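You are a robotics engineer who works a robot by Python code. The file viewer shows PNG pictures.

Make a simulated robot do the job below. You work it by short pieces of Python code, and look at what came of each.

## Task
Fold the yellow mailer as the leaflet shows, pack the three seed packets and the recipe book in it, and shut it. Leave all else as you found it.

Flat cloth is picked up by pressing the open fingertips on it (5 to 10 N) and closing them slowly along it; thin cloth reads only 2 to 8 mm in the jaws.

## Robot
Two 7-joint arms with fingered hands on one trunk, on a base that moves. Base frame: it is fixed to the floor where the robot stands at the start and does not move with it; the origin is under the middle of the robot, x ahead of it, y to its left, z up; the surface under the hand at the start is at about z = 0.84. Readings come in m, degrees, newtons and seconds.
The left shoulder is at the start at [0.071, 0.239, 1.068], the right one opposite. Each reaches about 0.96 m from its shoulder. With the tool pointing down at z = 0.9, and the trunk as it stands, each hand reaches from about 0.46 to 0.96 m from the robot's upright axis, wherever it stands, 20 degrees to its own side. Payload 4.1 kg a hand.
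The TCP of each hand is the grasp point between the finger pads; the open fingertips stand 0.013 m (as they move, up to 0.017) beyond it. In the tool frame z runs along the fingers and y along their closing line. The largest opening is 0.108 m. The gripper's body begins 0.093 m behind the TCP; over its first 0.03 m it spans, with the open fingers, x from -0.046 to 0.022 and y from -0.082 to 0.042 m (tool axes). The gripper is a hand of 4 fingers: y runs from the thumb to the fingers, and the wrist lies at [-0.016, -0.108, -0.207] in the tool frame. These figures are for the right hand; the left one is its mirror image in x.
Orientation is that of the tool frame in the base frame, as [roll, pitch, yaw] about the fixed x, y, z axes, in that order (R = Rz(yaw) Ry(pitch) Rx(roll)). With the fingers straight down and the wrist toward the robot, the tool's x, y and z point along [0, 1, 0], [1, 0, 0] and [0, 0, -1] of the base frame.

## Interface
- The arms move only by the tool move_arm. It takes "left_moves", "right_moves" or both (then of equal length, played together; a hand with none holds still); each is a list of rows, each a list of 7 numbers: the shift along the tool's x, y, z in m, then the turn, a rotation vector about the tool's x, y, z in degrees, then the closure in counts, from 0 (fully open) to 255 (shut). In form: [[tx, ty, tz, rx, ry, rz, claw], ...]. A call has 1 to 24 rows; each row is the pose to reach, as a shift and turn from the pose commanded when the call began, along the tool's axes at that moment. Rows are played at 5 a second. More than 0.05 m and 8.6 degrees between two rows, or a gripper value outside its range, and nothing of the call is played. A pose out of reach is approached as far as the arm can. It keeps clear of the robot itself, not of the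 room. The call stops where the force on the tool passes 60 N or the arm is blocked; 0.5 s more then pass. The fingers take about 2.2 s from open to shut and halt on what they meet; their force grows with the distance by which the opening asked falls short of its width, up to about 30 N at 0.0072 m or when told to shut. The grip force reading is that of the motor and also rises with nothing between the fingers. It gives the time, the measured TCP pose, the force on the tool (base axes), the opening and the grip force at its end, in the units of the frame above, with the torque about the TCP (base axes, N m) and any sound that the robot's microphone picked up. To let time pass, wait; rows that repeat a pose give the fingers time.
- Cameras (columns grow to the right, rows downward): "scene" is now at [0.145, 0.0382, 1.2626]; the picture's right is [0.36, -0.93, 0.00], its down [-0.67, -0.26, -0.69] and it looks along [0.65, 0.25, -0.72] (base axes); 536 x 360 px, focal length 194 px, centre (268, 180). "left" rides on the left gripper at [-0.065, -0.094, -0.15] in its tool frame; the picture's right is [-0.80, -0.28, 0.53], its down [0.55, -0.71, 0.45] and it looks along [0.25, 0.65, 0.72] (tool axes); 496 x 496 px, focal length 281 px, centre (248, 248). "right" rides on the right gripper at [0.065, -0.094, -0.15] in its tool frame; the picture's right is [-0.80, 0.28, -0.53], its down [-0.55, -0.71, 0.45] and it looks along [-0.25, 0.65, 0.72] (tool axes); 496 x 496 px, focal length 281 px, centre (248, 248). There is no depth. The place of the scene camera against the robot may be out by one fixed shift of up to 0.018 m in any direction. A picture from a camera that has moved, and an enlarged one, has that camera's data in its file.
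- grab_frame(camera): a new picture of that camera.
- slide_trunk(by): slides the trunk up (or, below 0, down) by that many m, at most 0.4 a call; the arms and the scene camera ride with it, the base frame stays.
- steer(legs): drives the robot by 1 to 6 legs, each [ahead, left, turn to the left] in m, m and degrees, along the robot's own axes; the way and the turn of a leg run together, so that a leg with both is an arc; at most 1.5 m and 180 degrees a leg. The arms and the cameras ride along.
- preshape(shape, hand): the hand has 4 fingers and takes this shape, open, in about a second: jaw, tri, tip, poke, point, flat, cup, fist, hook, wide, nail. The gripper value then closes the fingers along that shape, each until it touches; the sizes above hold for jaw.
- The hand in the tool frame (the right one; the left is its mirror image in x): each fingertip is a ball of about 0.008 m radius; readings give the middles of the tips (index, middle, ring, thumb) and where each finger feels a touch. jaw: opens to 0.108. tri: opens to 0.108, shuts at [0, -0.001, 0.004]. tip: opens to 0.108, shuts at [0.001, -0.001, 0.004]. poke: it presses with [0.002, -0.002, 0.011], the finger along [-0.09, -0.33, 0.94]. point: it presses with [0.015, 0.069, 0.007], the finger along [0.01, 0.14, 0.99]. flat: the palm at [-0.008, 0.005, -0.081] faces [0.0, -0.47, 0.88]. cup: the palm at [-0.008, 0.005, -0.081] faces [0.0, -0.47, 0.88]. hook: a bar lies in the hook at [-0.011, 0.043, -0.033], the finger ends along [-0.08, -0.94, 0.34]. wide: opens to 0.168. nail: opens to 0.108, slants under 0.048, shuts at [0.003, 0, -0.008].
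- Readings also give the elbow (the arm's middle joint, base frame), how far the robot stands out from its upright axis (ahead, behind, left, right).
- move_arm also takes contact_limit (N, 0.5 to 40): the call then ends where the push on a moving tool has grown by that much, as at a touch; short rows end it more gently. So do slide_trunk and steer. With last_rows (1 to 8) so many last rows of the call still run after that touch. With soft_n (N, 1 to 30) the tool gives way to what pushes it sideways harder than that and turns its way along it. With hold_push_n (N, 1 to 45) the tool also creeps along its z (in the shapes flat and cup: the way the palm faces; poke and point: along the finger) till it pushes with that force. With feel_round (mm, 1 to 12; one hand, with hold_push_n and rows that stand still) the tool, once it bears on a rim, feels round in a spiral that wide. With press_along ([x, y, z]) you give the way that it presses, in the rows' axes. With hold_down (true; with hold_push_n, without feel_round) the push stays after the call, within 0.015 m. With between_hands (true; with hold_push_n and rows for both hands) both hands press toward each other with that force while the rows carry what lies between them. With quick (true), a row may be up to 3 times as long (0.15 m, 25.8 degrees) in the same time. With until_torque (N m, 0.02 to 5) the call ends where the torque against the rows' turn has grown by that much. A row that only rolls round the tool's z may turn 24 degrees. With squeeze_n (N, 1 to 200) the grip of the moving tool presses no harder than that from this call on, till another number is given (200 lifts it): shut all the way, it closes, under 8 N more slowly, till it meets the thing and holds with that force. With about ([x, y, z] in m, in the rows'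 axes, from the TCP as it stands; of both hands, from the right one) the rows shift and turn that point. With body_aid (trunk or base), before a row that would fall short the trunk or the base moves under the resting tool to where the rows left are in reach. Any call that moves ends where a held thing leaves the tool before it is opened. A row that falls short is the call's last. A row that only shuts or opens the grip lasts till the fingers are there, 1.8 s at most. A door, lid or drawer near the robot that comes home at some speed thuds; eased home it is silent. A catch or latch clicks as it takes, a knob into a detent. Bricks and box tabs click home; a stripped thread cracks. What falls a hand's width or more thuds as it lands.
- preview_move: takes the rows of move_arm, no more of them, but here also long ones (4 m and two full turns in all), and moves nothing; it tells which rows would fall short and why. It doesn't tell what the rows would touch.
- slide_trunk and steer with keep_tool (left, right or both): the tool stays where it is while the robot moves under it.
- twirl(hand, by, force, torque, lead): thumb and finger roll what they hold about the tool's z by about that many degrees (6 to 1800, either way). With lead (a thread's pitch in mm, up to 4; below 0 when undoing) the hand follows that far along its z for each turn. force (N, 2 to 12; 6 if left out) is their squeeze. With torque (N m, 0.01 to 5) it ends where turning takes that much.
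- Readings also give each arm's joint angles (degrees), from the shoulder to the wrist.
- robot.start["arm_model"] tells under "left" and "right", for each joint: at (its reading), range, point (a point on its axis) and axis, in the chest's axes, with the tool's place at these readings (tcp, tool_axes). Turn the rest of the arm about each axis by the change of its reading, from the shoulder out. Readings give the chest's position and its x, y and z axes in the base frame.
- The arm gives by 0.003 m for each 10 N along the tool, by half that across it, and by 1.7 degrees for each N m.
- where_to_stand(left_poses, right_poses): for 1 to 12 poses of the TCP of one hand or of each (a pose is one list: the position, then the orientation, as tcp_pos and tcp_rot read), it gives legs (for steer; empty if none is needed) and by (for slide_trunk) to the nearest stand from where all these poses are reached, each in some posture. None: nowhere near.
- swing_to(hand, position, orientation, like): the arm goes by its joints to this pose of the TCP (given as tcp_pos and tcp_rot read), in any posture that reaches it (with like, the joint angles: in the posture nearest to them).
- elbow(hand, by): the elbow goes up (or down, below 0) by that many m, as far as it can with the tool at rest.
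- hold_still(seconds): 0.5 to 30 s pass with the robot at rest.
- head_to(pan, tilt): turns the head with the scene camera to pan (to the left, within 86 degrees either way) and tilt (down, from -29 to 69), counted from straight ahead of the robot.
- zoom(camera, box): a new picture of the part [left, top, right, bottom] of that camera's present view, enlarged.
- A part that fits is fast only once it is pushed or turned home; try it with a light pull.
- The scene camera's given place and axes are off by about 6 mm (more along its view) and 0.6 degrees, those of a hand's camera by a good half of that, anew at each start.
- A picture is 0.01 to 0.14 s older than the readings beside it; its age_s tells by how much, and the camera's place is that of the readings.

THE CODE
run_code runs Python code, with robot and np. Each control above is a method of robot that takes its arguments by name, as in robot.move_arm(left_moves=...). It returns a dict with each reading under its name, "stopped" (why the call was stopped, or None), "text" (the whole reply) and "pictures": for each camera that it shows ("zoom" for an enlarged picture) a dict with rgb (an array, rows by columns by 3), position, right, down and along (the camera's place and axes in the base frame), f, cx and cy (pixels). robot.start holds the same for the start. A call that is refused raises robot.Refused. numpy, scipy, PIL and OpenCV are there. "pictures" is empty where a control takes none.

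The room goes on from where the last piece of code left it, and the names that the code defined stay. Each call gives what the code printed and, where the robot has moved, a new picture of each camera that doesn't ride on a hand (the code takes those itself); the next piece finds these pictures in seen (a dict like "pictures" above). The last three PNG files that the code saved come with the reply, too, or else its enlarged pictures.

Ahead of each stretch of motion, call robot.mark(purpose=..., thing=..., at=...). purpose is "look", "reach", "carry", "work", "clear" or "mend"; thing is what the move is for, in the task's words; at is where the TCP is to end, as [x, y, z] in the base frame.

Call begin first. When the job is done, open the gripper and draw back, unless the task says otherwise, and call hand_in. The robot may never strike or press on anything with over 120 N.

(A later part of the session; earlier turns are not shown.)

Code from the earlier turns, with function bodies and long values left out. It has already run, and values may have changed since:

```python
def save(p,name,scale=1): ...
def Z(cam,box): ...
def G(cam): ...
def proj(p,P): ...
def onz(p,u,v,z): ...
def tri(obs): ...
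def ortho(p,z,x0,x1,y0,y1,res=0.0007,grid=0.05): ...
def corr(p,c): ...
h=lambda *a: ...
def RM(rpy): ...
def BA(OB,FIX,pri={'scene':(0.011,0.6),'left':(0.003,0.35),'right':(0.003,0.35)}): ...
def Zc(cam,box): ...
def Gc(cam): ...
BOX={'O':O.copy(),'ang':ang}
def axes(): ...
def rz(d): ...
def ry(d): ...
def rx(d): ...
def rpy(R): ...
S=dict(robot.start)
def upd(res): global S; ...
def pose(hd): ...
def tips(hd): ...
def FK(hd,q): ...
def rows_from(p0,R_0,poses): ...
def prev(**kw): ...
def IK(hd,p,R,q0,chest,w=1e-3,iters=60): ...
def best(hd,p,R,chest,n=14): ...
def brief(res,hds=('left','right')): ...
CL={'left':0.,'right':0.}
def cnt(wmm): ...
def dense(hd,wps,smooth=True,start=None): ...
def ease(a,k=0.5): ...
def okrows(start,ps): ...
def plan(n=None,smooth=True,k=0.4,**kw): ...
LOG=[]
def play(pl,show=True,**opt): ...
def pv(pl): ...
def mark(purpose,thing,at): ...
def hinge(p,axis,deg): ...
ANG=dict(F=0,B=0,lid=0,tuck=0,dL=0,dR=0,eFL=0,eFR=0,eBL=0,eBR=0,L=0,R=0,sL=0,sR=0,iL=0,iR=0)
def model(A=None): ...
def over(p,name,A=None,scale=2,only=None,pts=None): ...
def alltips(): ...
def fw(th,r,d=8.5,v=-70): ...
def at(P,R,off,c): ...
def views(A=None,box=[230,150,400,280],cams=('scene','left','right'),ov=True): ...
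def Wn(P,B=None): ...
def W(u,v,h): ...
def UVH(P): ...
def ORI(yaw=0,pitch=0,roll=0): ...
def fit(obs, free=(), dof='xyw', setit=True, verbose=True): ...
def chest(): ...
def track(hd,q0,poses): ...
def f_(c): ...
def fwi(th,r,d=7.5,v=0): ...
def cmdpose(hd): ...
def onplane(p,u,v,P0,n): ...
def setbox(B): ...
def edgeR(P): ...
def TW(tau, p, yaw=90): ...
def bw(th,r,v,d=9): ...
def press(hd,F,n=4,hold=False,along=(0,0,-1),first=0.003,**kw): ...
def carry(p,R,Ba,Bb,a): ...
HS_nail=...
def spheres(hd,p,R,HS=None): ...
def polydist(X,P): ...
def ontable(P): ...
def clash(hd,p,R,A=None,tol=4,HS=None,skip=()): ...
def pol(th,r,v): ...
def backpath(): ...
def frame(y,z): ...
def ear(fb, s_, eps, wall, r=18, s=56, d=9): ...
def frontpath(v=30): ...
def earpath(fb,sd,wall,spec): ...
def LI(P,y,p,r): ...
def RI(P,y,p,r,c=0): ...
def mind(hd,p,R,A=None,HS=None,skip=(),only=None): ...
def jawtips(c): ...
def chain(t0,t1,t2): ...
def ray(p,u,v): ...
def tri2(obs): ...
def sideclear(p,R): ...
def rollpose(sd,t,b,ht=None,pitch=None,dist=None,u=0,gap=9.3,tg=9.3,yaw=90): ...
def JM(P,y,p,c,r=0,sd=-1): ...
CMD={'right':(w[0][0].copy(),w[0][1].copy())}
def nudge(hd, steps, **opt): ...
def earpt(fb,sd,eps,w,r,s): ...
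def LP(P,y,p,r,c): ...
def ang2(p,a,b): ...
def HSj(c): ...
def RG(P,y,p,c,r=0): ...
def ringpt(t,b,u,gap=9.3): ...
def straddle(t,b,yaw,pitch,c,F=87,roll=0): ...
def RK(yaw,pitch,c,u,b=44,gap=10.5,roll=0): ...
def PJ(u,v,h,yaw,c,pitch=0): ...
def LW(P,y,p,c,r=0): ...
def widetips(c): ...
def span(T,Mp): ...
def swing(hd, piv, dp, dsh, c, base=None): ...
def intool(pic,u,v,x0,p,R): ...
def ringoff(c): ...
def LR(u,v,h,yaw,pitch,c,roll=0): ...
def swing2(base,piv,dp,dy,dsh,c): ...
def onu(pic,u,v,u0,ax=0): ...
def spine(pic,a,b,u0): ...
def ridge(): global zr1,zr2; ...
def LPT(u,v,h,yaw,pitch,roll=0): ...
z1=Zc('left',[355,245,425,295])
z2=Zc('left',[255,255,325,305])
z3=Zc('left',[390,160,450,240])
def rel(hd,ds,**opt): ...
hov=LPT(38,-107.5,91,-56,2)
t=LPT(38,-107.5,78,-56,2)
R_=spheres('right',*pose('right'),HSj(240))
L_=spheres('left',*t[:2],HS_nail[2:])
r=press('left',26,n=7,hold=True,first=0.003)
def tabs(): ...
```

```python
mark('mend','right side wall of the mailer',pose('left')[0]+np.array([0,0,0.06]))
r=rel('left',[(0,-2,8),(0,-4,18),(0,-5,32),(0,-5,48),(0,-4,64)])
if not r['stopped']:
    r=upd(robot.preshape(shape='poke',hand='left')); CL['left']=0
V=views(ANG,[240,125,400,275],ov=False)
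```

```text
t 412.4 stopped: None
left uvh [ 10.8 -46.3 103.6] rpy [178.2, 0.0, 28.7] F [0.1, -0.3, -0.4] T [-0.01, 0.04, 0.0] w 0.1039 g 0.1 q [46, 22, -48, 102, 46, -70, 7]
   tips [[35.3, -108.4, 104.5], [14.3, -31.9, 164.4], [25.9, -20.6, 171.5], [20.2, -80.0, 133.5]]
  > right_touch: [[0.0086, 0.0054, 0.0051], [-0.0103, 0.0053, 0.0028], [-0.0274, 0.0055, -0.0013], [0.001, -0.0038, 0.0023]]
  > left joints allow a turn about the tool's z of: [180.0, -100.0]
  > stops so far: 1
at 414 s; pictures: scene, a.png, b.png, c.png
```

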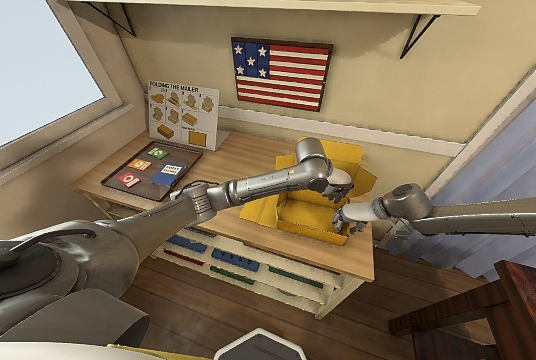

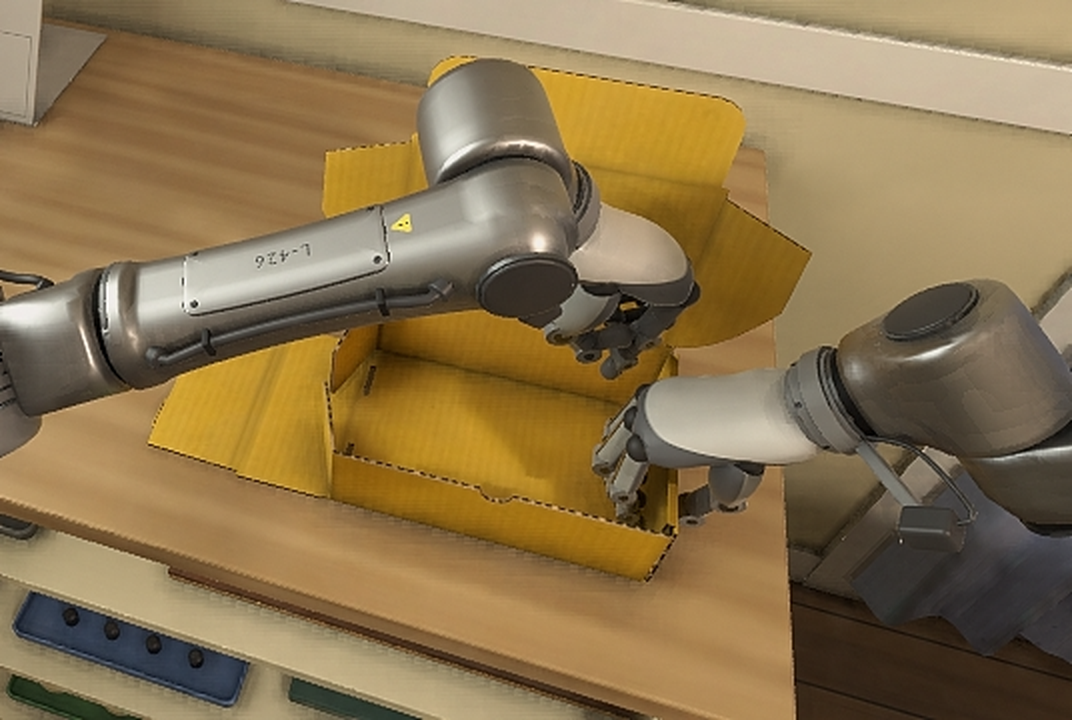

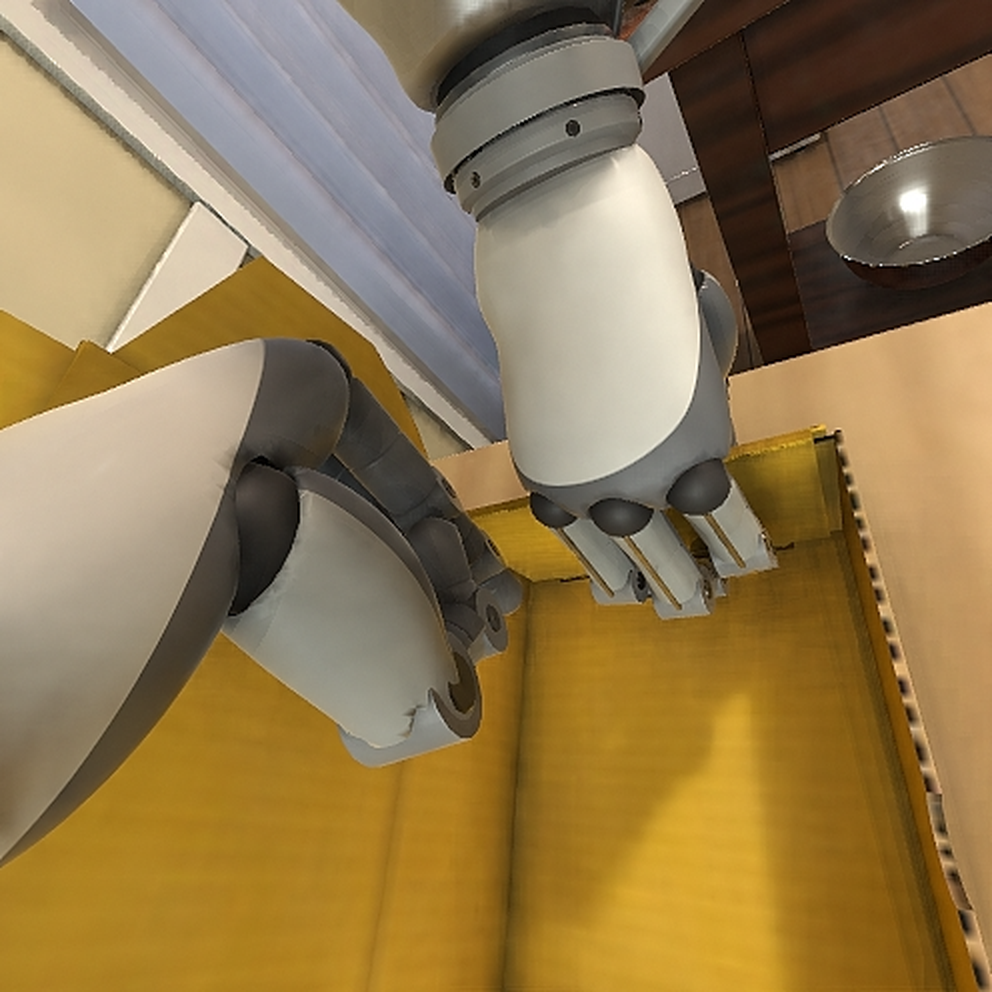

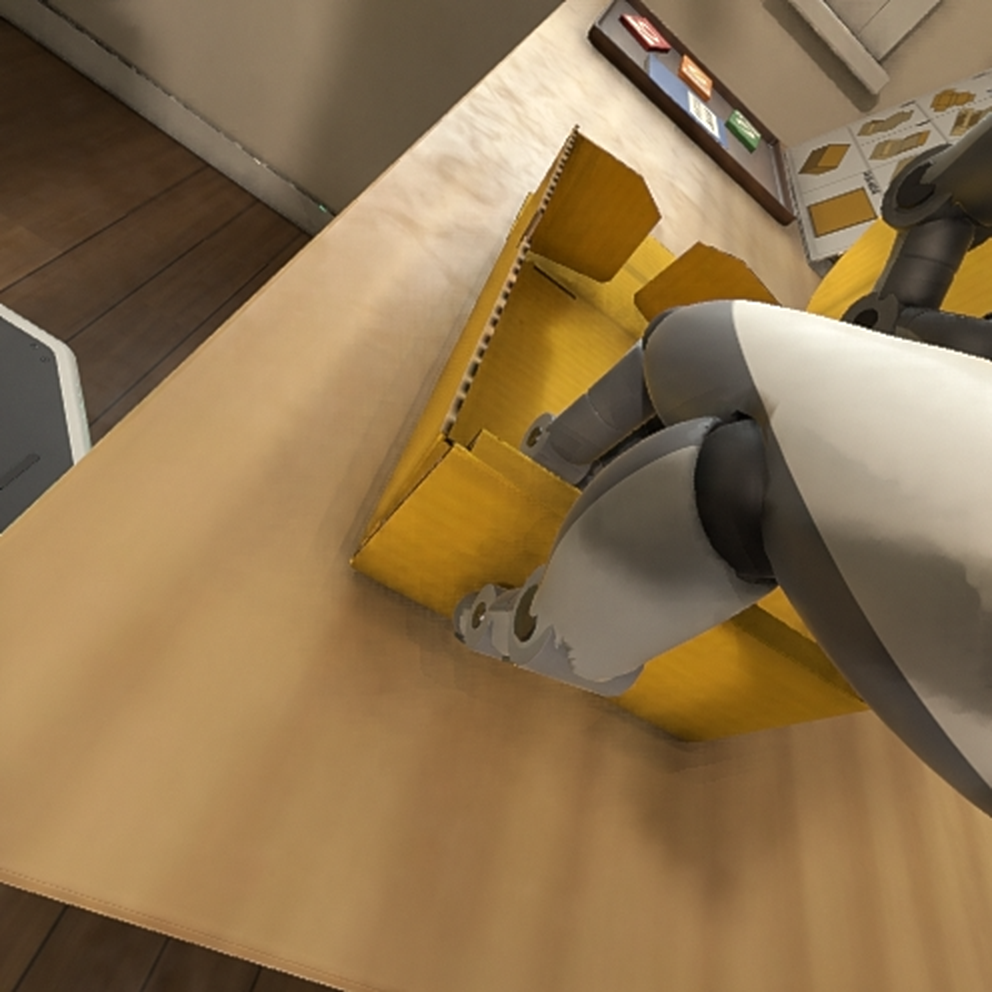

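```python
s=V['scene']
obs=[(s,148,443,'iL',1),(s,326,152,'dL',5),(s,728,189,'lid',1),(s,812,253,'dR',5),(s,646,581,'base',0),(s,518,496,'F',2),(s,481,487,'F',4),(s,334,454,'F',5),(s,331,498,'base',3),(s,378,350,'base',2)]
fit(obs,free=('F','B','dR'),dof='xyw'); brief(S); print(S['left_fingertips'])
ANG.update(sR=65,iR=115)
over(s,'a.png',ANG,pts=alltips())
PK=np.array([-2,-1,3.5])/1000
def LK(u,v,h,yaw,pitch,roll=0): return at(W(u,v,h),ORI(yaw,pitch,roll),PK,0)
HS_poke=[('ixtip',(2,-1,3.5),7.5),('ixDIP',(4,8,-16),9.5),('ixPIP',(5,18,-41),10),('thMCP',(-5,-42,-56),15),('thIP',(-5,-12,-35),11)]+[h for h in HS_nail if h[0][:2] not in('ix','th') or h[0] in('ixMCP','thbase','thCMC')]
R_=spheres('right',*pose('right'),HSj(240))
for u,y,pt in ((32,-50,17),(36,-50,17),(36,-60,12),(38,-45,15),(34,-65,15)):
    t=LK(u,-110,80,y,pt); L_=spheres('left',*t[:2],HS_poke)
    print(u,y,pt,mind('left',*t[:2],HS=HS_poke,skip=('ixtip',)),min((round(np.linalg.norm(x[1]-y_[1])-x[2]-y_[2]),x[0],y_[0]) for x in L_ for y_ in R_))
z=Zc('left',[200,190,440,350]); over(z,'b.png',ANG,pts=tips('left')[:1])
```

```text
O [0.5907 0.0012 0.8415] rpy [0.     0.     4.6185] {'F': np.float64(87.2), 'B': np.float64(85.3), 'dR': np.float64(13.7)} res [2. 3. 4. 4. 2. 4. 4. 2. 2. 7.]
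t 414.1 stopped: None
left uvh [ 21.8 -57.1 103.1] rpy [178.1, 0.0, 28.7] F [-0.2, 0.0, -0.4] T [-0.02, 0.02, 0.01] w 0.0003 g 0.0 q [46, 22, -48, 102, 46, -70, 7]
   tips [[21.5, -61.1, 99.2], [28.9, -48.9, 149.3], [43.7, -38.3, 158.2], [15.3, -57.1, 144.2]]
right uvh [ -39.9 -112.7   24.5] rpy [179.4, -0.4, -179.7] F [0.8, 0.3, 2.4] T [0.0, 0.02, 0.07] w 0.0089 g 9.5 q [83, 49, -126, 93, -7, 19, 73]
   tips [[-48.4, -102.2, 21.3], [-30.6, -102.6, 21.7], [-10.7, -102.0, 23.8], [-42.5, -124.4, 23.0]]
  > right_touch: [[0.0079, 0.0039, 0.0043], [-0.0095, 0.0051, 0.0035], [-0.0281, 0.0062, 0.0], [0.0008, -0.0051, 0.0032]]
  > stops so far: 1
[[-0.002, 0.0034, 0.004], [0.0098, -0.003, -0.0463], [0.0276, -0.0064, -0.0553], [-0.006, -0.0013, -0.0412]]
32 -50 17 (np.float64(12.8979469351466), 'ixDIP/sR') (7, 'thIP', 'rgMCP')
36 -50 17 (np.float64(9.153321269597647), 'rgPIP/lid') (9, 'thMCP', 'rgMCP')
36 -60 12 (np.float64(4.541914870513985), 'rgPIP/dR') (15, 'thMCP', 'rgMCP')
38 -45 15 (np.float64(6.636102903454212), 'rgPIP/lid') (5, 'thMCP', 'rgMCP')
34 -65 15 (np.float64(7.856947632078189), 'rgPIP/dR') (14, 'ixPIP', 'palm2')
at 414 s; pictures: a.png, b.png
```

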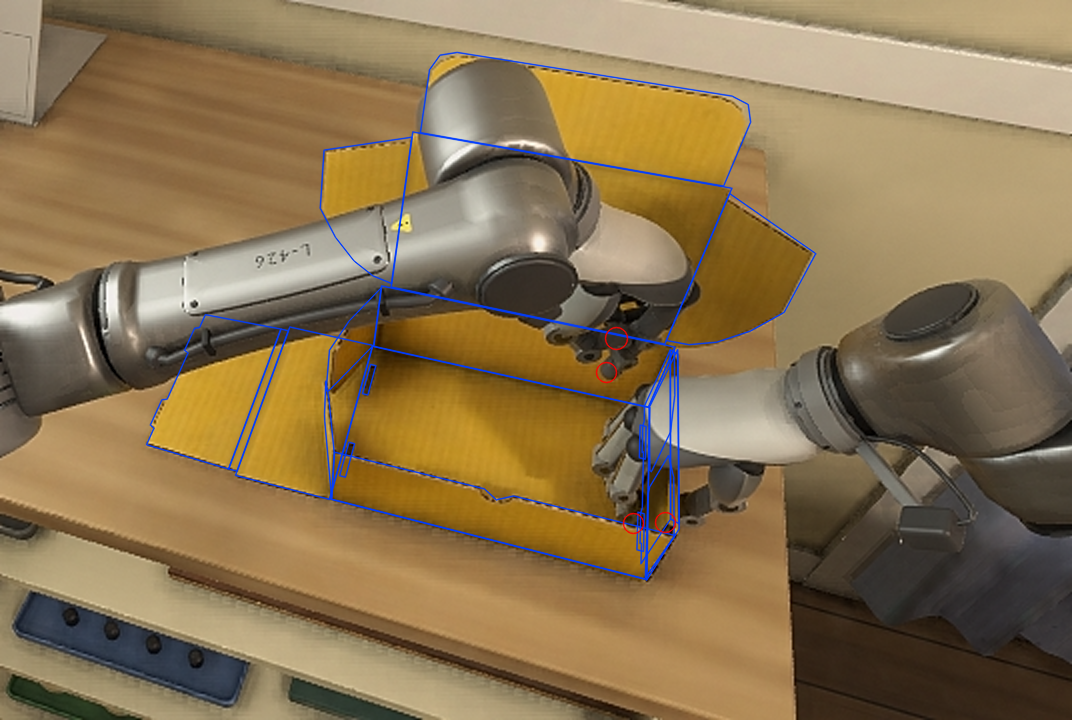

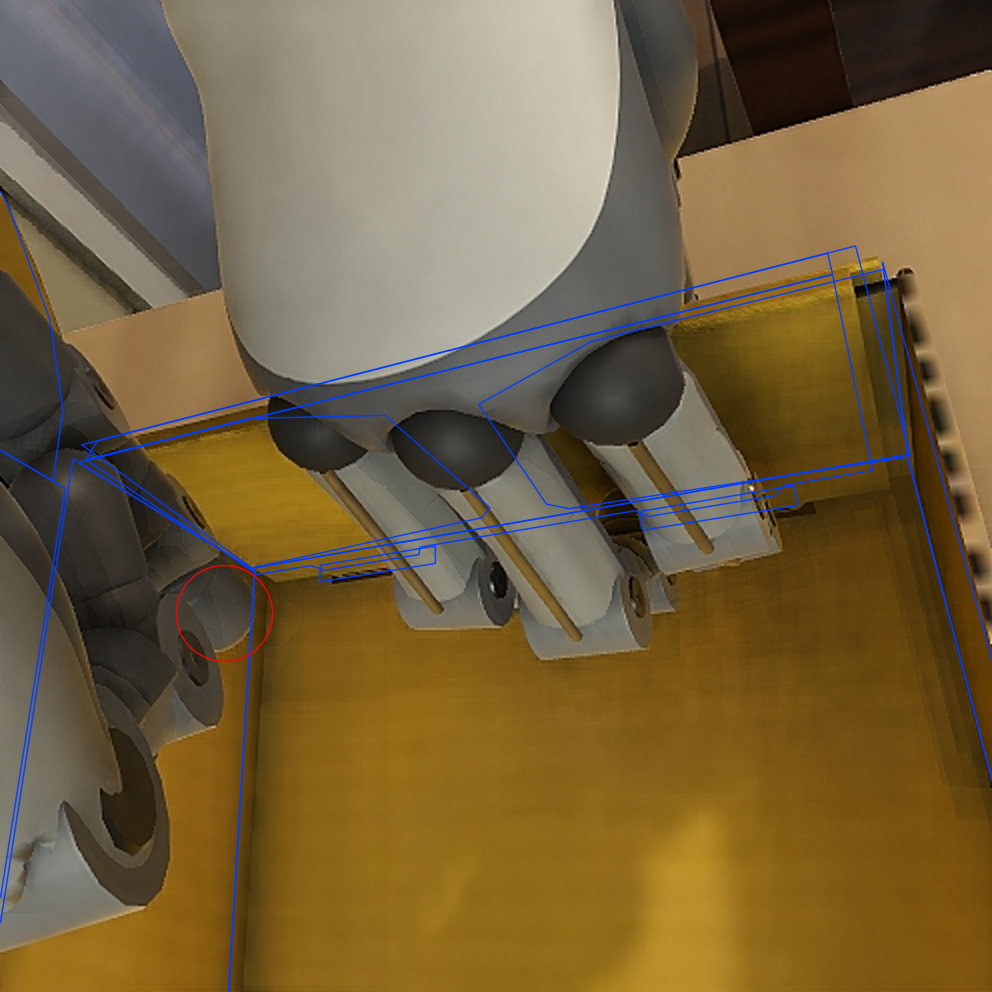

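```python
hov=LK(33,-110,91,-60,15)
mark('reach','top of the right inner wall',hov[0])
r=play(plan(left=[LK(31,-100,100,-62,12),hov],n=5)); CMD['left']=hov[:2]; print(S['left_fingertips'])
z=Zc('left',[190,200,350,360]); over(z,'b.png',ANG,pts=tips('left')[:1])
over(Zc('scene',[315,170,375,230]),'a.png',ANG,pts=tips('left')[:1])
over(Zc('right',[300,250,496,446]),'c.png',ANG,pts=tips('left')[:1])
```

```text
t 415.6 stopped: None
left uvh [  35.1 -110.1   96.6] rpy [165.3, 0.0, 34.5] F [-0.2, -0.2, -0.3] T [-0.01, 0.0, 0.02] w 0.0003 g 0.1 q [40, 15, -48, 99, 33, -58, 11]
   tips [[33.1, -112.3, 93.5], [35.4, -90.7, 144.9], [46.9, -76.8, 152.2], [22.1, -100.7, 138.2]]
  > right_touch: [[0.0074, 0.0038, 0.0043], [-0.0099, 0.0048, 0.002], [-0.028, 0.0054, -0.0003], [0.0007, -0.0044, 0.0036]]
  > left joints allow a turn about the tool's z of: [190.0, -60.0]
  > stops so far: 1
[[-0.0028, 0.0001, 0.0032], [0.0099, -0.0039, -0.051], [0.0268, -0.0081, -0.0596], [-0.0066, -0.0036, -0.044]]
at 416 s; pictures: scene, b.png, a.png, c.png
```

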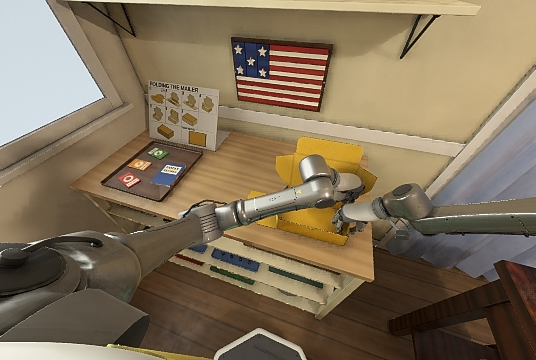

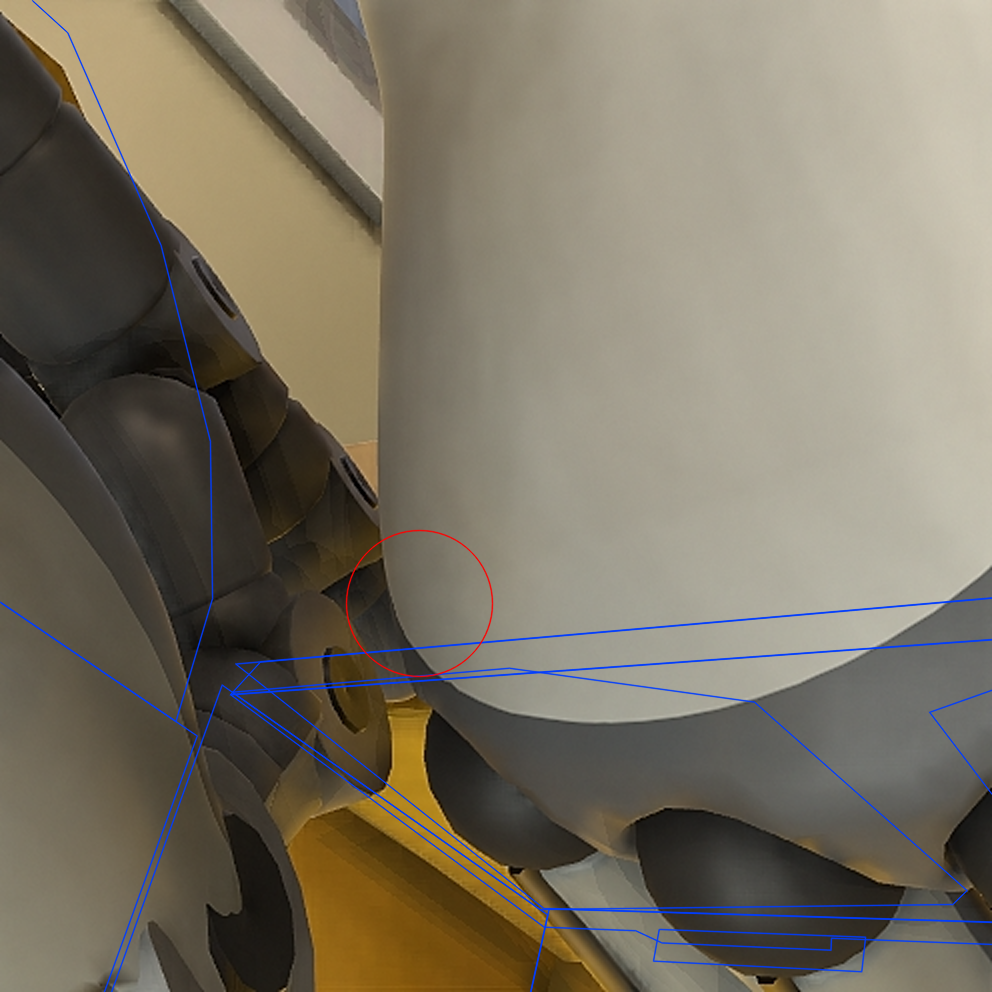

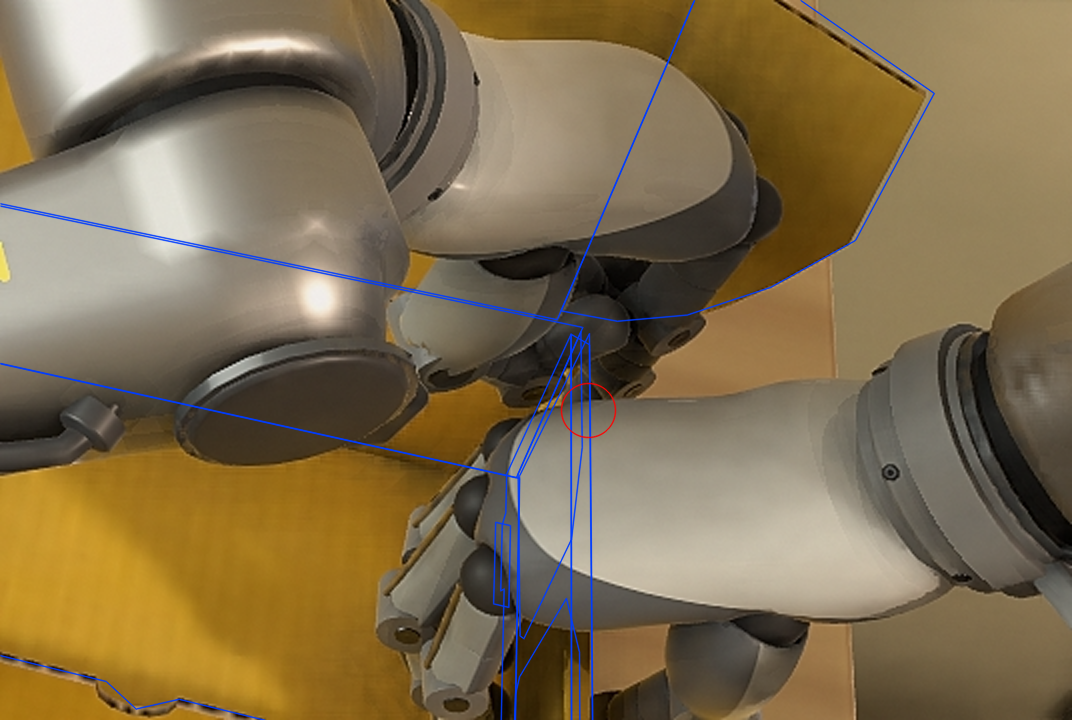

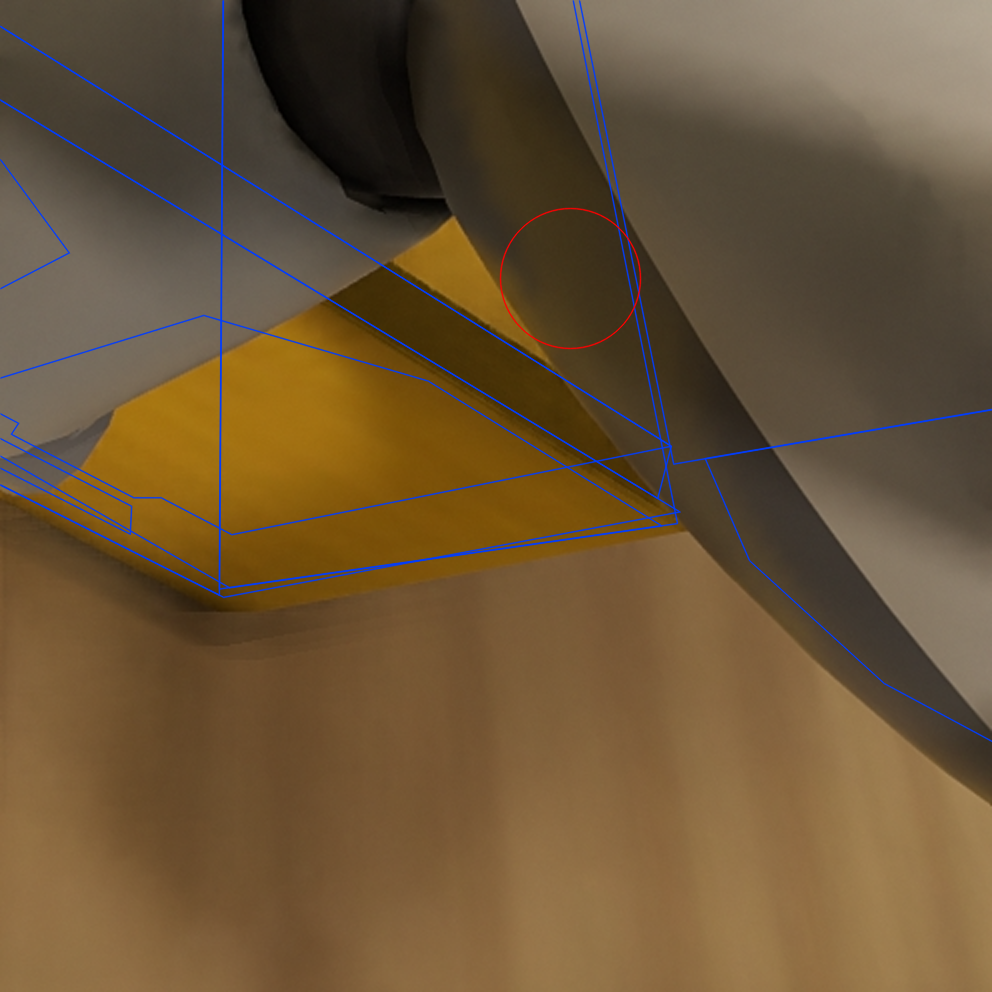

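```python
PK=np.array([-2.5,0,3.3])/1000
t=LK(33,-110,76,-60,15)
mark('work','top of the right inner wall',t[0])
r=play(plan(left=[t],n=5),contact_limit=3)
def touch(hd):
    p,R=pose(hd); T=S.get(hd+'_touch'); 
    try: return [None if (x is None or isinstance(x,str) or len(x)==0) else np.round(UVH(p+R@np.array(x)),1).tolist() for x in T]
    except Exception as e: return T
print(touch('left'),touch('right'))
```

```text
t 417.0 stopped: stopped in row 5 (left hand): the force on the tool changed by as much as was asked; the commanded pose now lies on the row's line, as far along as the tool got
left uvh [  35.4 -108.6   87.4] rpy [165.0, 0.0, 34.6] F [-0.5, -0.2, 1.2] T [0.01, -0.02, 0.01] w 0.0003 g 0.1 q [39, 15, -48, 98, 32, -56, 10]
   tips [[34.4, -110.3, 84.4], [35.5, -89.0, 135.7], [47.0, -75.1, 142.9], [22.3, -99.0, 129.0]]
  > left_touch: [[-0.0028, -0.0009, 0.0102], -, -, -]
  > right_touch: [[0.0085, 0.004, 0.0044], [-0.0098, 0.0051, 0.0032], [-0.0283, 0.0052, 0.0004], [0.0011, -0.005, 0.0026]]
  > left joints allow a turn about the tool's z of: [190.0, -60.0]
  > stops so far: 1
  > stopped in row 5 (left hand): the force on the tool changed by as much as was asked; the commanded pose now lies on the row's line, as far along as the tool got
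[[33.9, -111.6, 77.3], None, None, None] [[-48.7, -108.3, 20.5], [-30.3, -108.5, 21.6], [-11.8, -109.9, 24.2], [-41.9, -117.8, 22.2]]
at 417 s; pictures: scene
```

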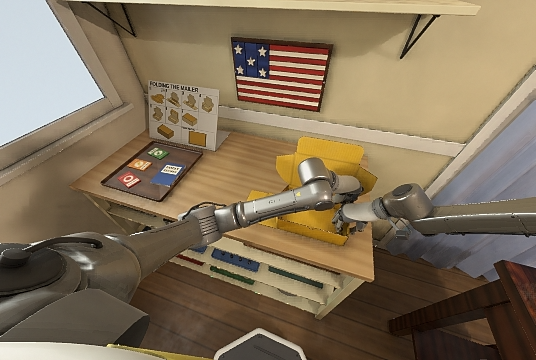

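```python
r=rel('left',[(0,-0.2,-3),(0,-0.4,-6),(0,-0.6,-9),(0,-0.8,-12),(0,-1,-15),(0,-1,-15),(0,-1,-15)],contact_limit=30)
print(touch('left'))
save(Zc('left',[250,200,490,440]),'a.png',2)
save(Zc('right',[200,175,280,255]),'b.png',2)
```

```text
t 418.9 stopped: None
left uvh [  34.5 -109.7   85.4] rpy [164.0, -0.4, 34.5] F [-1.3, 2.4, 24.4] T [-0.03, -0.1, 0.0] w 0.0003 g 0.0 q [38, 15, -48, 98, 32, -55, 10]
   tips [[33.5, -111.3, 82.4], [33.9, -89.4, 133.4], [45.3, -75.5, 140.6], [20.7, -99.6, 126.7]]
  > left_mean force: [-1.59, 2.26, 25.05]
  > left_touch: [[0.003, 0.0016, 0.0109], -, -, -]
  > right_mean force: [2.33, -1.09, 0.06]
  > right_touch: [[0.0079, 0.0036, 0.0048], [-0.0105, 0.0052, 0.0032], [-0.0279, 0.0056, -0.0008], [0.0011, -0.0044, 0.003]]
  > left joints allow a turn about the tool's z of: [190.0, -50.0]
  > stops so far: 1
[[39.4, -112.1, 75.4], None, None, None]
at 419 s; pictures: scene, a.png, b.png
```

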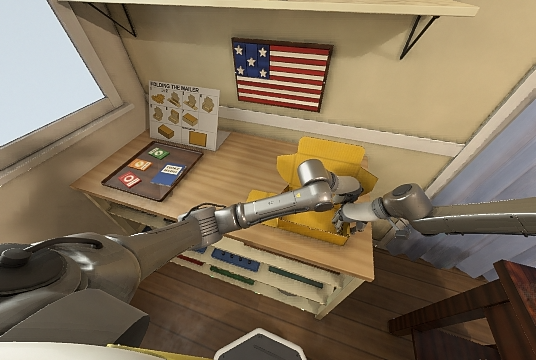

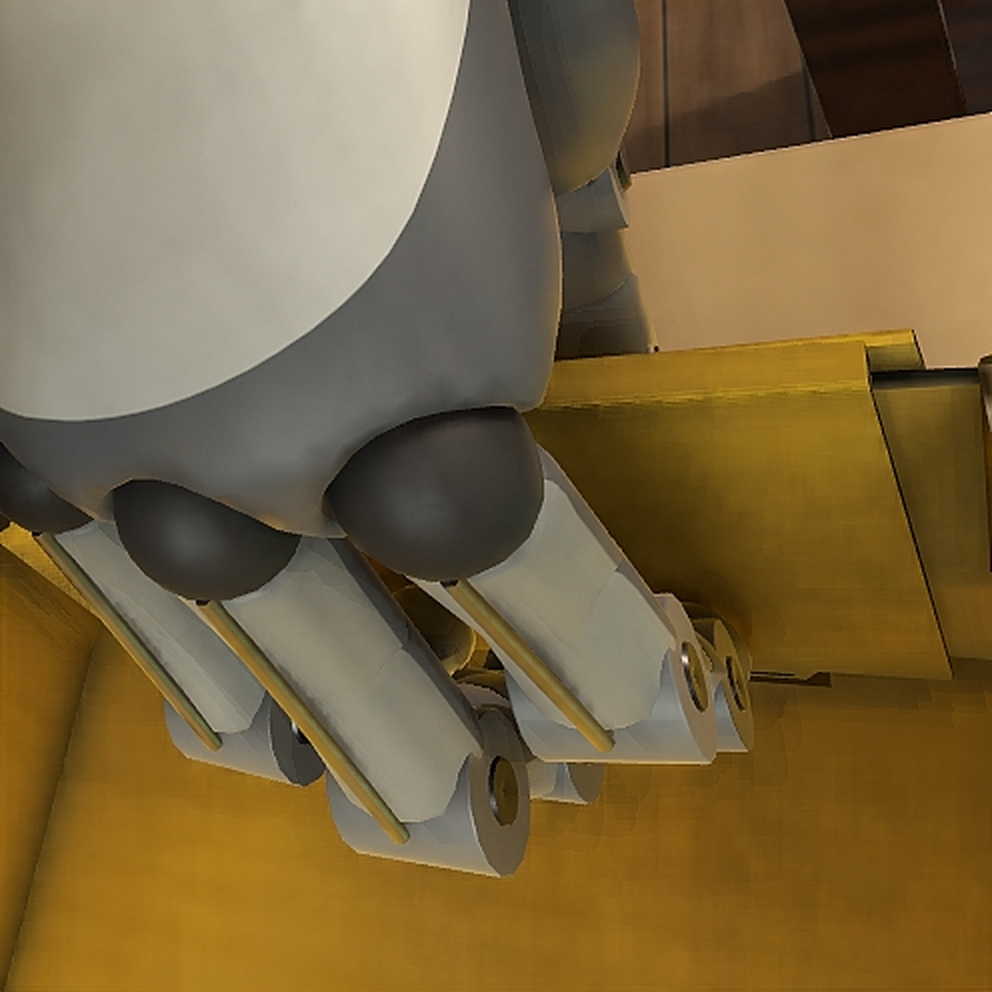

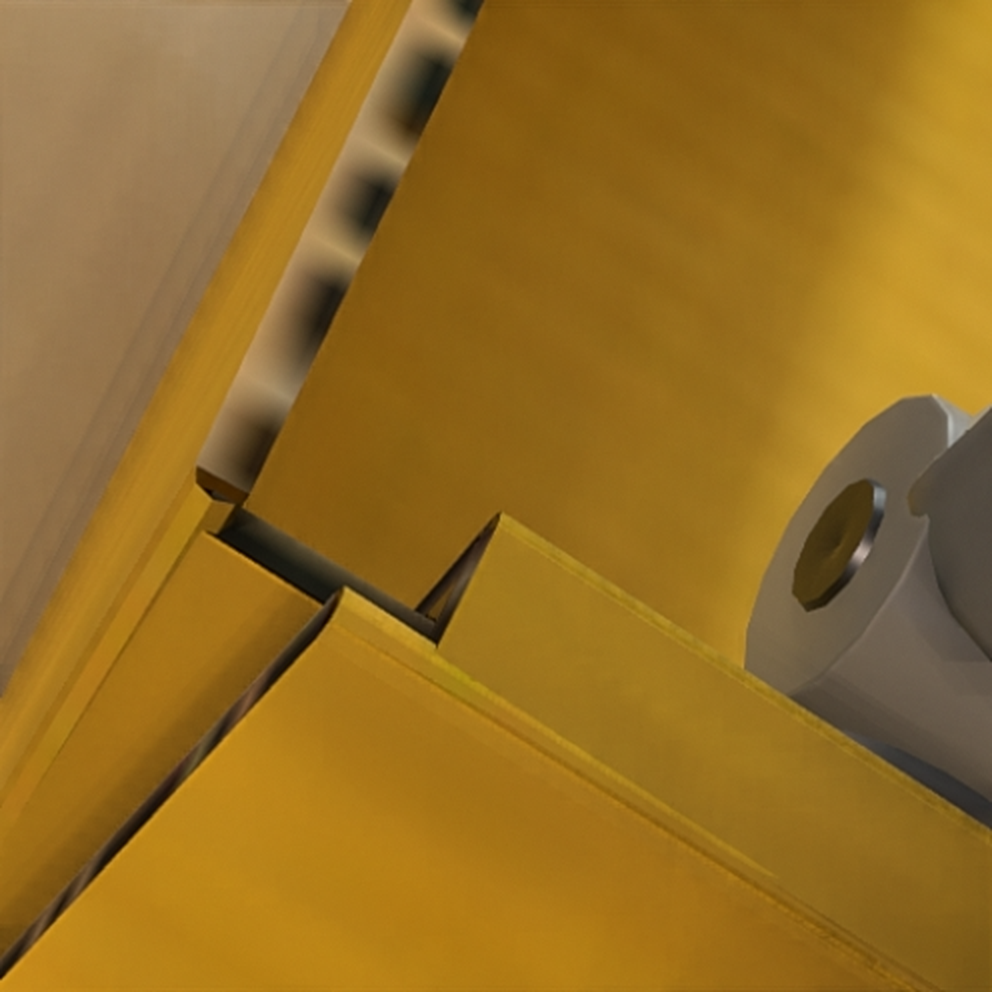

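```python
z1=Zc('left',[420,340,490,385]); save(z1,'a.png',2)
z3=Zc('left',[436,260,496,320]); save(z3,'b.png',2)
z4=Zc('scene',[325,220,355,250]); save(z4,'c.png',2)
print(np.round(UVH(np.array(z1['position']))), np.round(UVH(np.array(Gc('right')['position']))))
```

```text
[-87. -25. 203.] [-109. -208.  174.]
at 419 s; pictures: a.png, b.png, c.png
```

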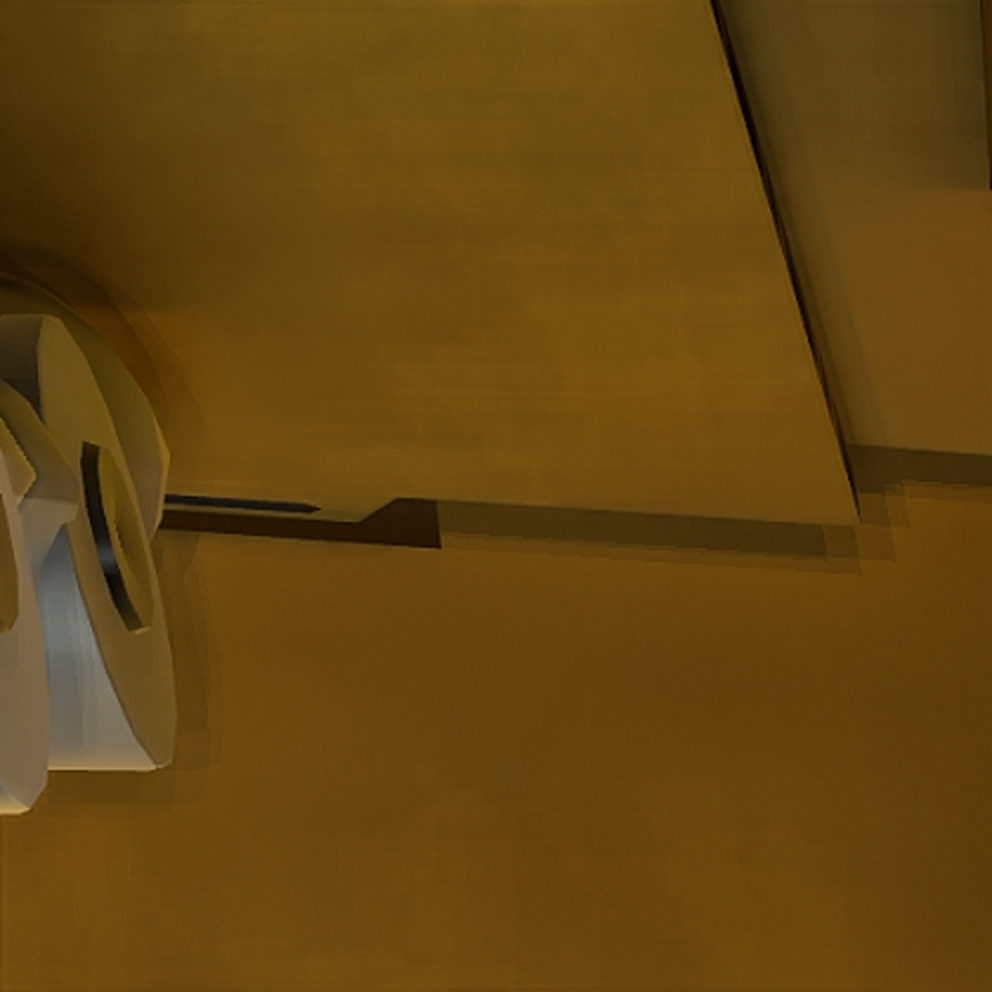

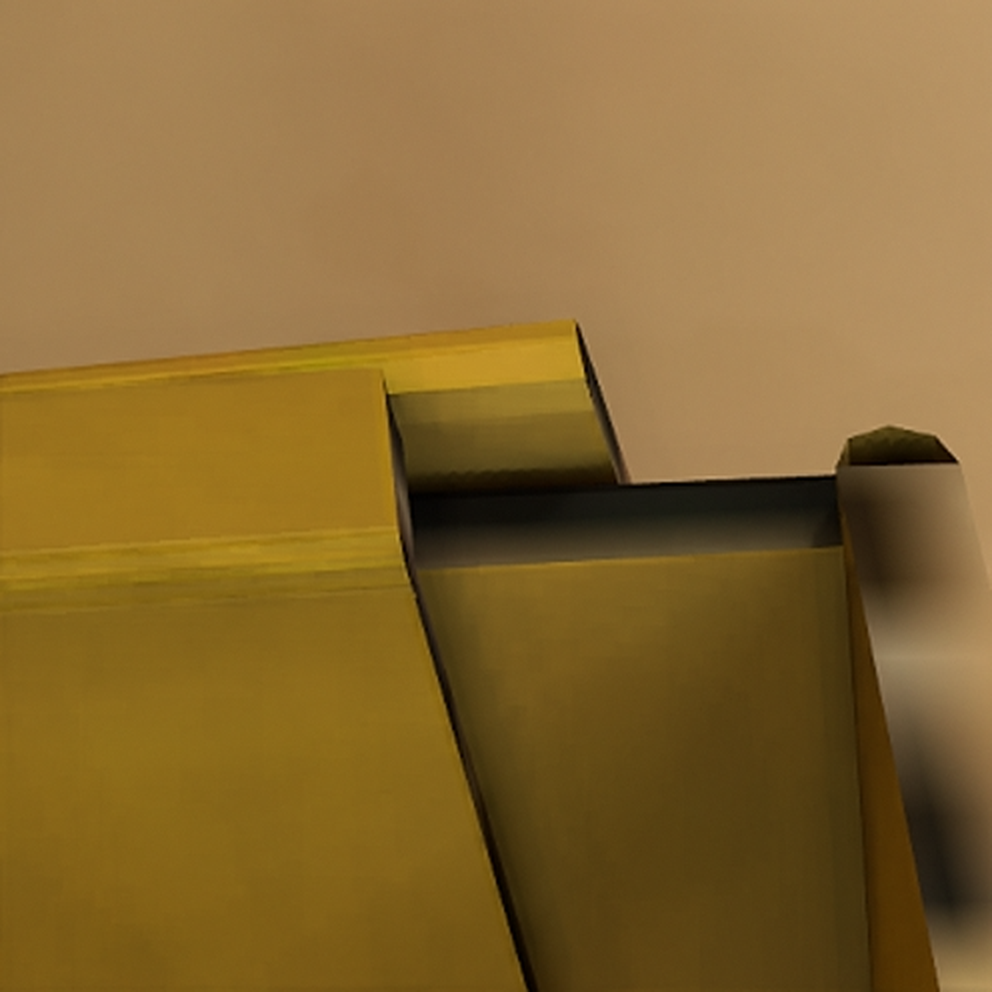

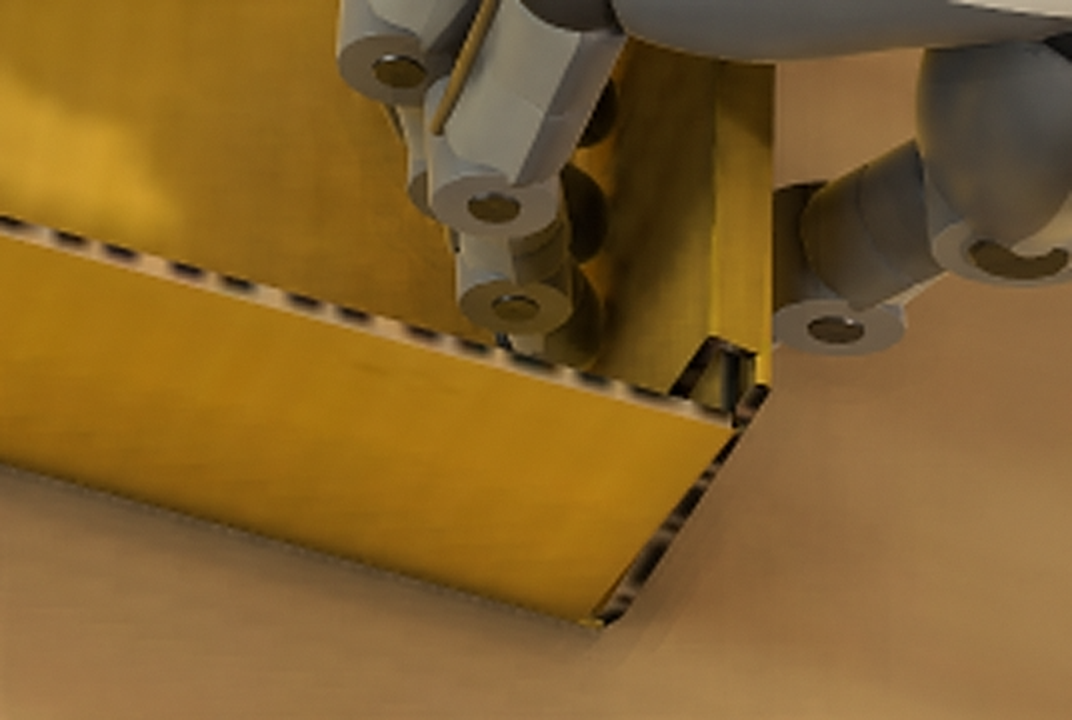

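```python
print([k for k in S])
for i,t_ in enumerate(LOG):
    for ln in t_.split('\n'):
        if any(w_ in ln.lower() for w_ in ('click','sound','heard','thud','microph')): print(i,len(LOG),ln)
print(r['text'])
```

```text
['stopped', 'text', 't', 'left_tcp_pos', 'left_tcp_rot', 'left_wrist_force', 'left_torque', 'left_width', 'left_grasp_force', 'left_shape', 'left_fingertips', 'left_joint angles', 'left_elbow', 'right_tcp_pos', 'right_tcp_rot', 'right_wrist_force', 'right_torque', 'right_width', 'right_grasp_force', 'right_shape', 'right_fingertips', 'right_joint angles', 'right_elbow', 'trunk travel left (down, up)', 'robot x, y, heading', 'stands out', 'chest position', 'chest axes', 'head pan, tilt', 'pictures', 'arm_model', "left joints allow a turn about the tool's z of", "right joints allow a turn about the tool's z of", 'left_mean force', 'left_still pressing with', 'left_touch', 'right_mean force', 'right_touch', 'stopped in row 5 (right hand)', 'right_still pressing with', 'the right forearm leant on something, up to 32 N', 'stops so far', 'stopped in row 17 (right hand)', 'the right forearm leant on something, up to 15 N', 'the right forearm leant on something, up to 7 N', 'stopped in row 9 (right hand)', 'stopped in row 8 (right hand)', 'stopped in row 6 (left hand)', 'stopped in row 3 (left hand)', 'stopped in row 5 (left hand)']
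t: 418.9
left_tcp_pos: [0.6339, -0.1053, 0.9269]
left_tcp_rot: [164.0, -0.4, 34.5]
left_wrist_force: [-1.3, 2.4, 24.4]
left_mean force: [-1.59, 2.26, 25.05]
left_torque: [-0.03, -0.1, 0.0]
left_width: 0.0003
left_grasp_force: 0.0
left_shape: poke
left_fingertips: [[-0.0017, 0.0001, 0.0031], [0.0099, -0.0039, -0.051], [0.0268, -0.0081, -0.0596], [-0.0066, -0.0036, -0.044]]
left_touch: [[0.003, 0.0016, 0.0109], -, -, -]
left_joint angles: [38.5, 15.0, -48.0, 97.8, 31.9, -55.0, 9.8]
left_elbow: [0.338, 0.2878, 1.0095]
right_tcp_pos: [0.5587, -0.1146, 0.8661]
right_tcp_rot: [179.5, -0.4, -179.7]
right_wrist_force: [2.7, -1.2, -0.7]
right_mean force: [2.33, -1.09, 0.06]
right_torque: [-0.02, 0.03, 0.07]
right_width: 0.0085
right_grasp_force: 8.9
right_shape: jaw
right_fingertips: [[0.0086, 0.0099, 0.0043], [-0.0086, 0.0107, 0.0029], [-0.0278, 0.0124, 0.0004], [0.0016, -0.0113, 0.0034]]
right_touch: [[0.0079, 0.0036, 0.0048], [-0.0105, 0.0052, 0.0032], [-0.0279, 0.0056, -0.0008], [0.0011, -0.0044, 0.003]]
right_joint angles: [82.7, 48.6, -125.7, 92.4, -7.3, 19.3, 72.9]
right_elbow: [0.4281, -0.4226, 1.3035]
left joints allow a turn about the tool's z of: [190.0, -50.0]
trunk travel left (down, up): [-0.798, 0.142]
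robot x, y, heading: [0.0019, -0.0004, -0.1]
stands out: [0.684, 0.289, 0.357, 0.506]
chest position: [0.0025, 0.0002, 1.2902]
chest axes: [[1.0, 0.0, -0.002], [0.0, 1.0, 0.0002], [0.002, -0.0002, 1.0]]
head pan, tilt: [21.2, 45.8]
stops so far: 1
at 419 s; pictures: none, as the robot has not moved
```

```python
def rel2(dl,dr,**opt):
    a={}
    for hd,ds in (('left',dl),('right',dr)):
        p,R=pose(hd); a[hd+'_moves']=[[*map(float,R.T@BOX['R']@np.array(d[:3])/1000),0,0,0,float(d[3] if len(d)>3 else CL[hd])] for d in ds]; CL[hd]=a[hd+'_moves'][-1][6]
    res=upd(robot.move_arm(**a,**opt)); brief(res); return res
r=rel2([(0,0,-2),(0,0,-4),(0,0,-6),(0,0,-7),(0,0,-7),(0,0,-7)],[(0,0,-2),(0,0,-4),(0,0,-6),(0,0,-7),(0,0,-7),(0,0,-7)])
print(touch('left'))
z1=Zc('left',[420,340,490,385]); save(z1,'a.png',2)
z3=Zc('left',[436,260,496,320]); save(z3,'b.png',2)
save(Zc('right',[200,175,280,255]),'c.png',2)
```

```text
t 420.8 stopped: None
left uvh [  33.9 -109.1   85.1] rpy [163.5, -0.5, 34.4] F [-3.6, 1.5, 36.0] T [-0.1, -0.19, 0.01] w 0.0003 g 0.1 q [38, 15, -48, 97, 32, -54, 10]
   tips [[33.9, -111.2, 81.8], [33.1, -88.6, 133.0], [44.5, -74.6, 140.2], [19.9, -98.7, 126.2]]
right uvh [ -41.2 -112.3   22.5] rpy [179.5, -0.3, -179.9] F [1.4, -2.8, 7.2] T [-0.01, -0.03, 0.03] w 0.0084 g 8.5 q [82, 48, -125, 92, -7, 20, 73]
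   tips [[-48.1, -102.3, 18.7], [-31.1, -102.3, 19.2], [-12.5, -102.1, 22.1], [-43.2, -124.1, 19.9]]
  > left_mean force: [-3.32, 2.7, 36.55]
  > left_touch: [[0.0025, 0.0036, 0.0106], -, -, -]
  > right_mean force: [1.6, -2.54, 7.45]
  > right_touch: [[0.0082, 0.0029, 0.0041], [-0.0101, 0.0037, 0.0029], [-0.0287, 0.0049, -0.0005], [0.0014, -0.0066, 0.003]]
  > left joints allow a turn about the tool's z of: [190.0, -50.0]
  > right joints allow a turn about the tool's z of: [100.0, -60.0]
  > heard: click, click
  > stops so far: 1
[[39.3, -113.4, 76.0], None, None, None]
at 421 s; pictures: scene, a.png, b.png, c.png
```

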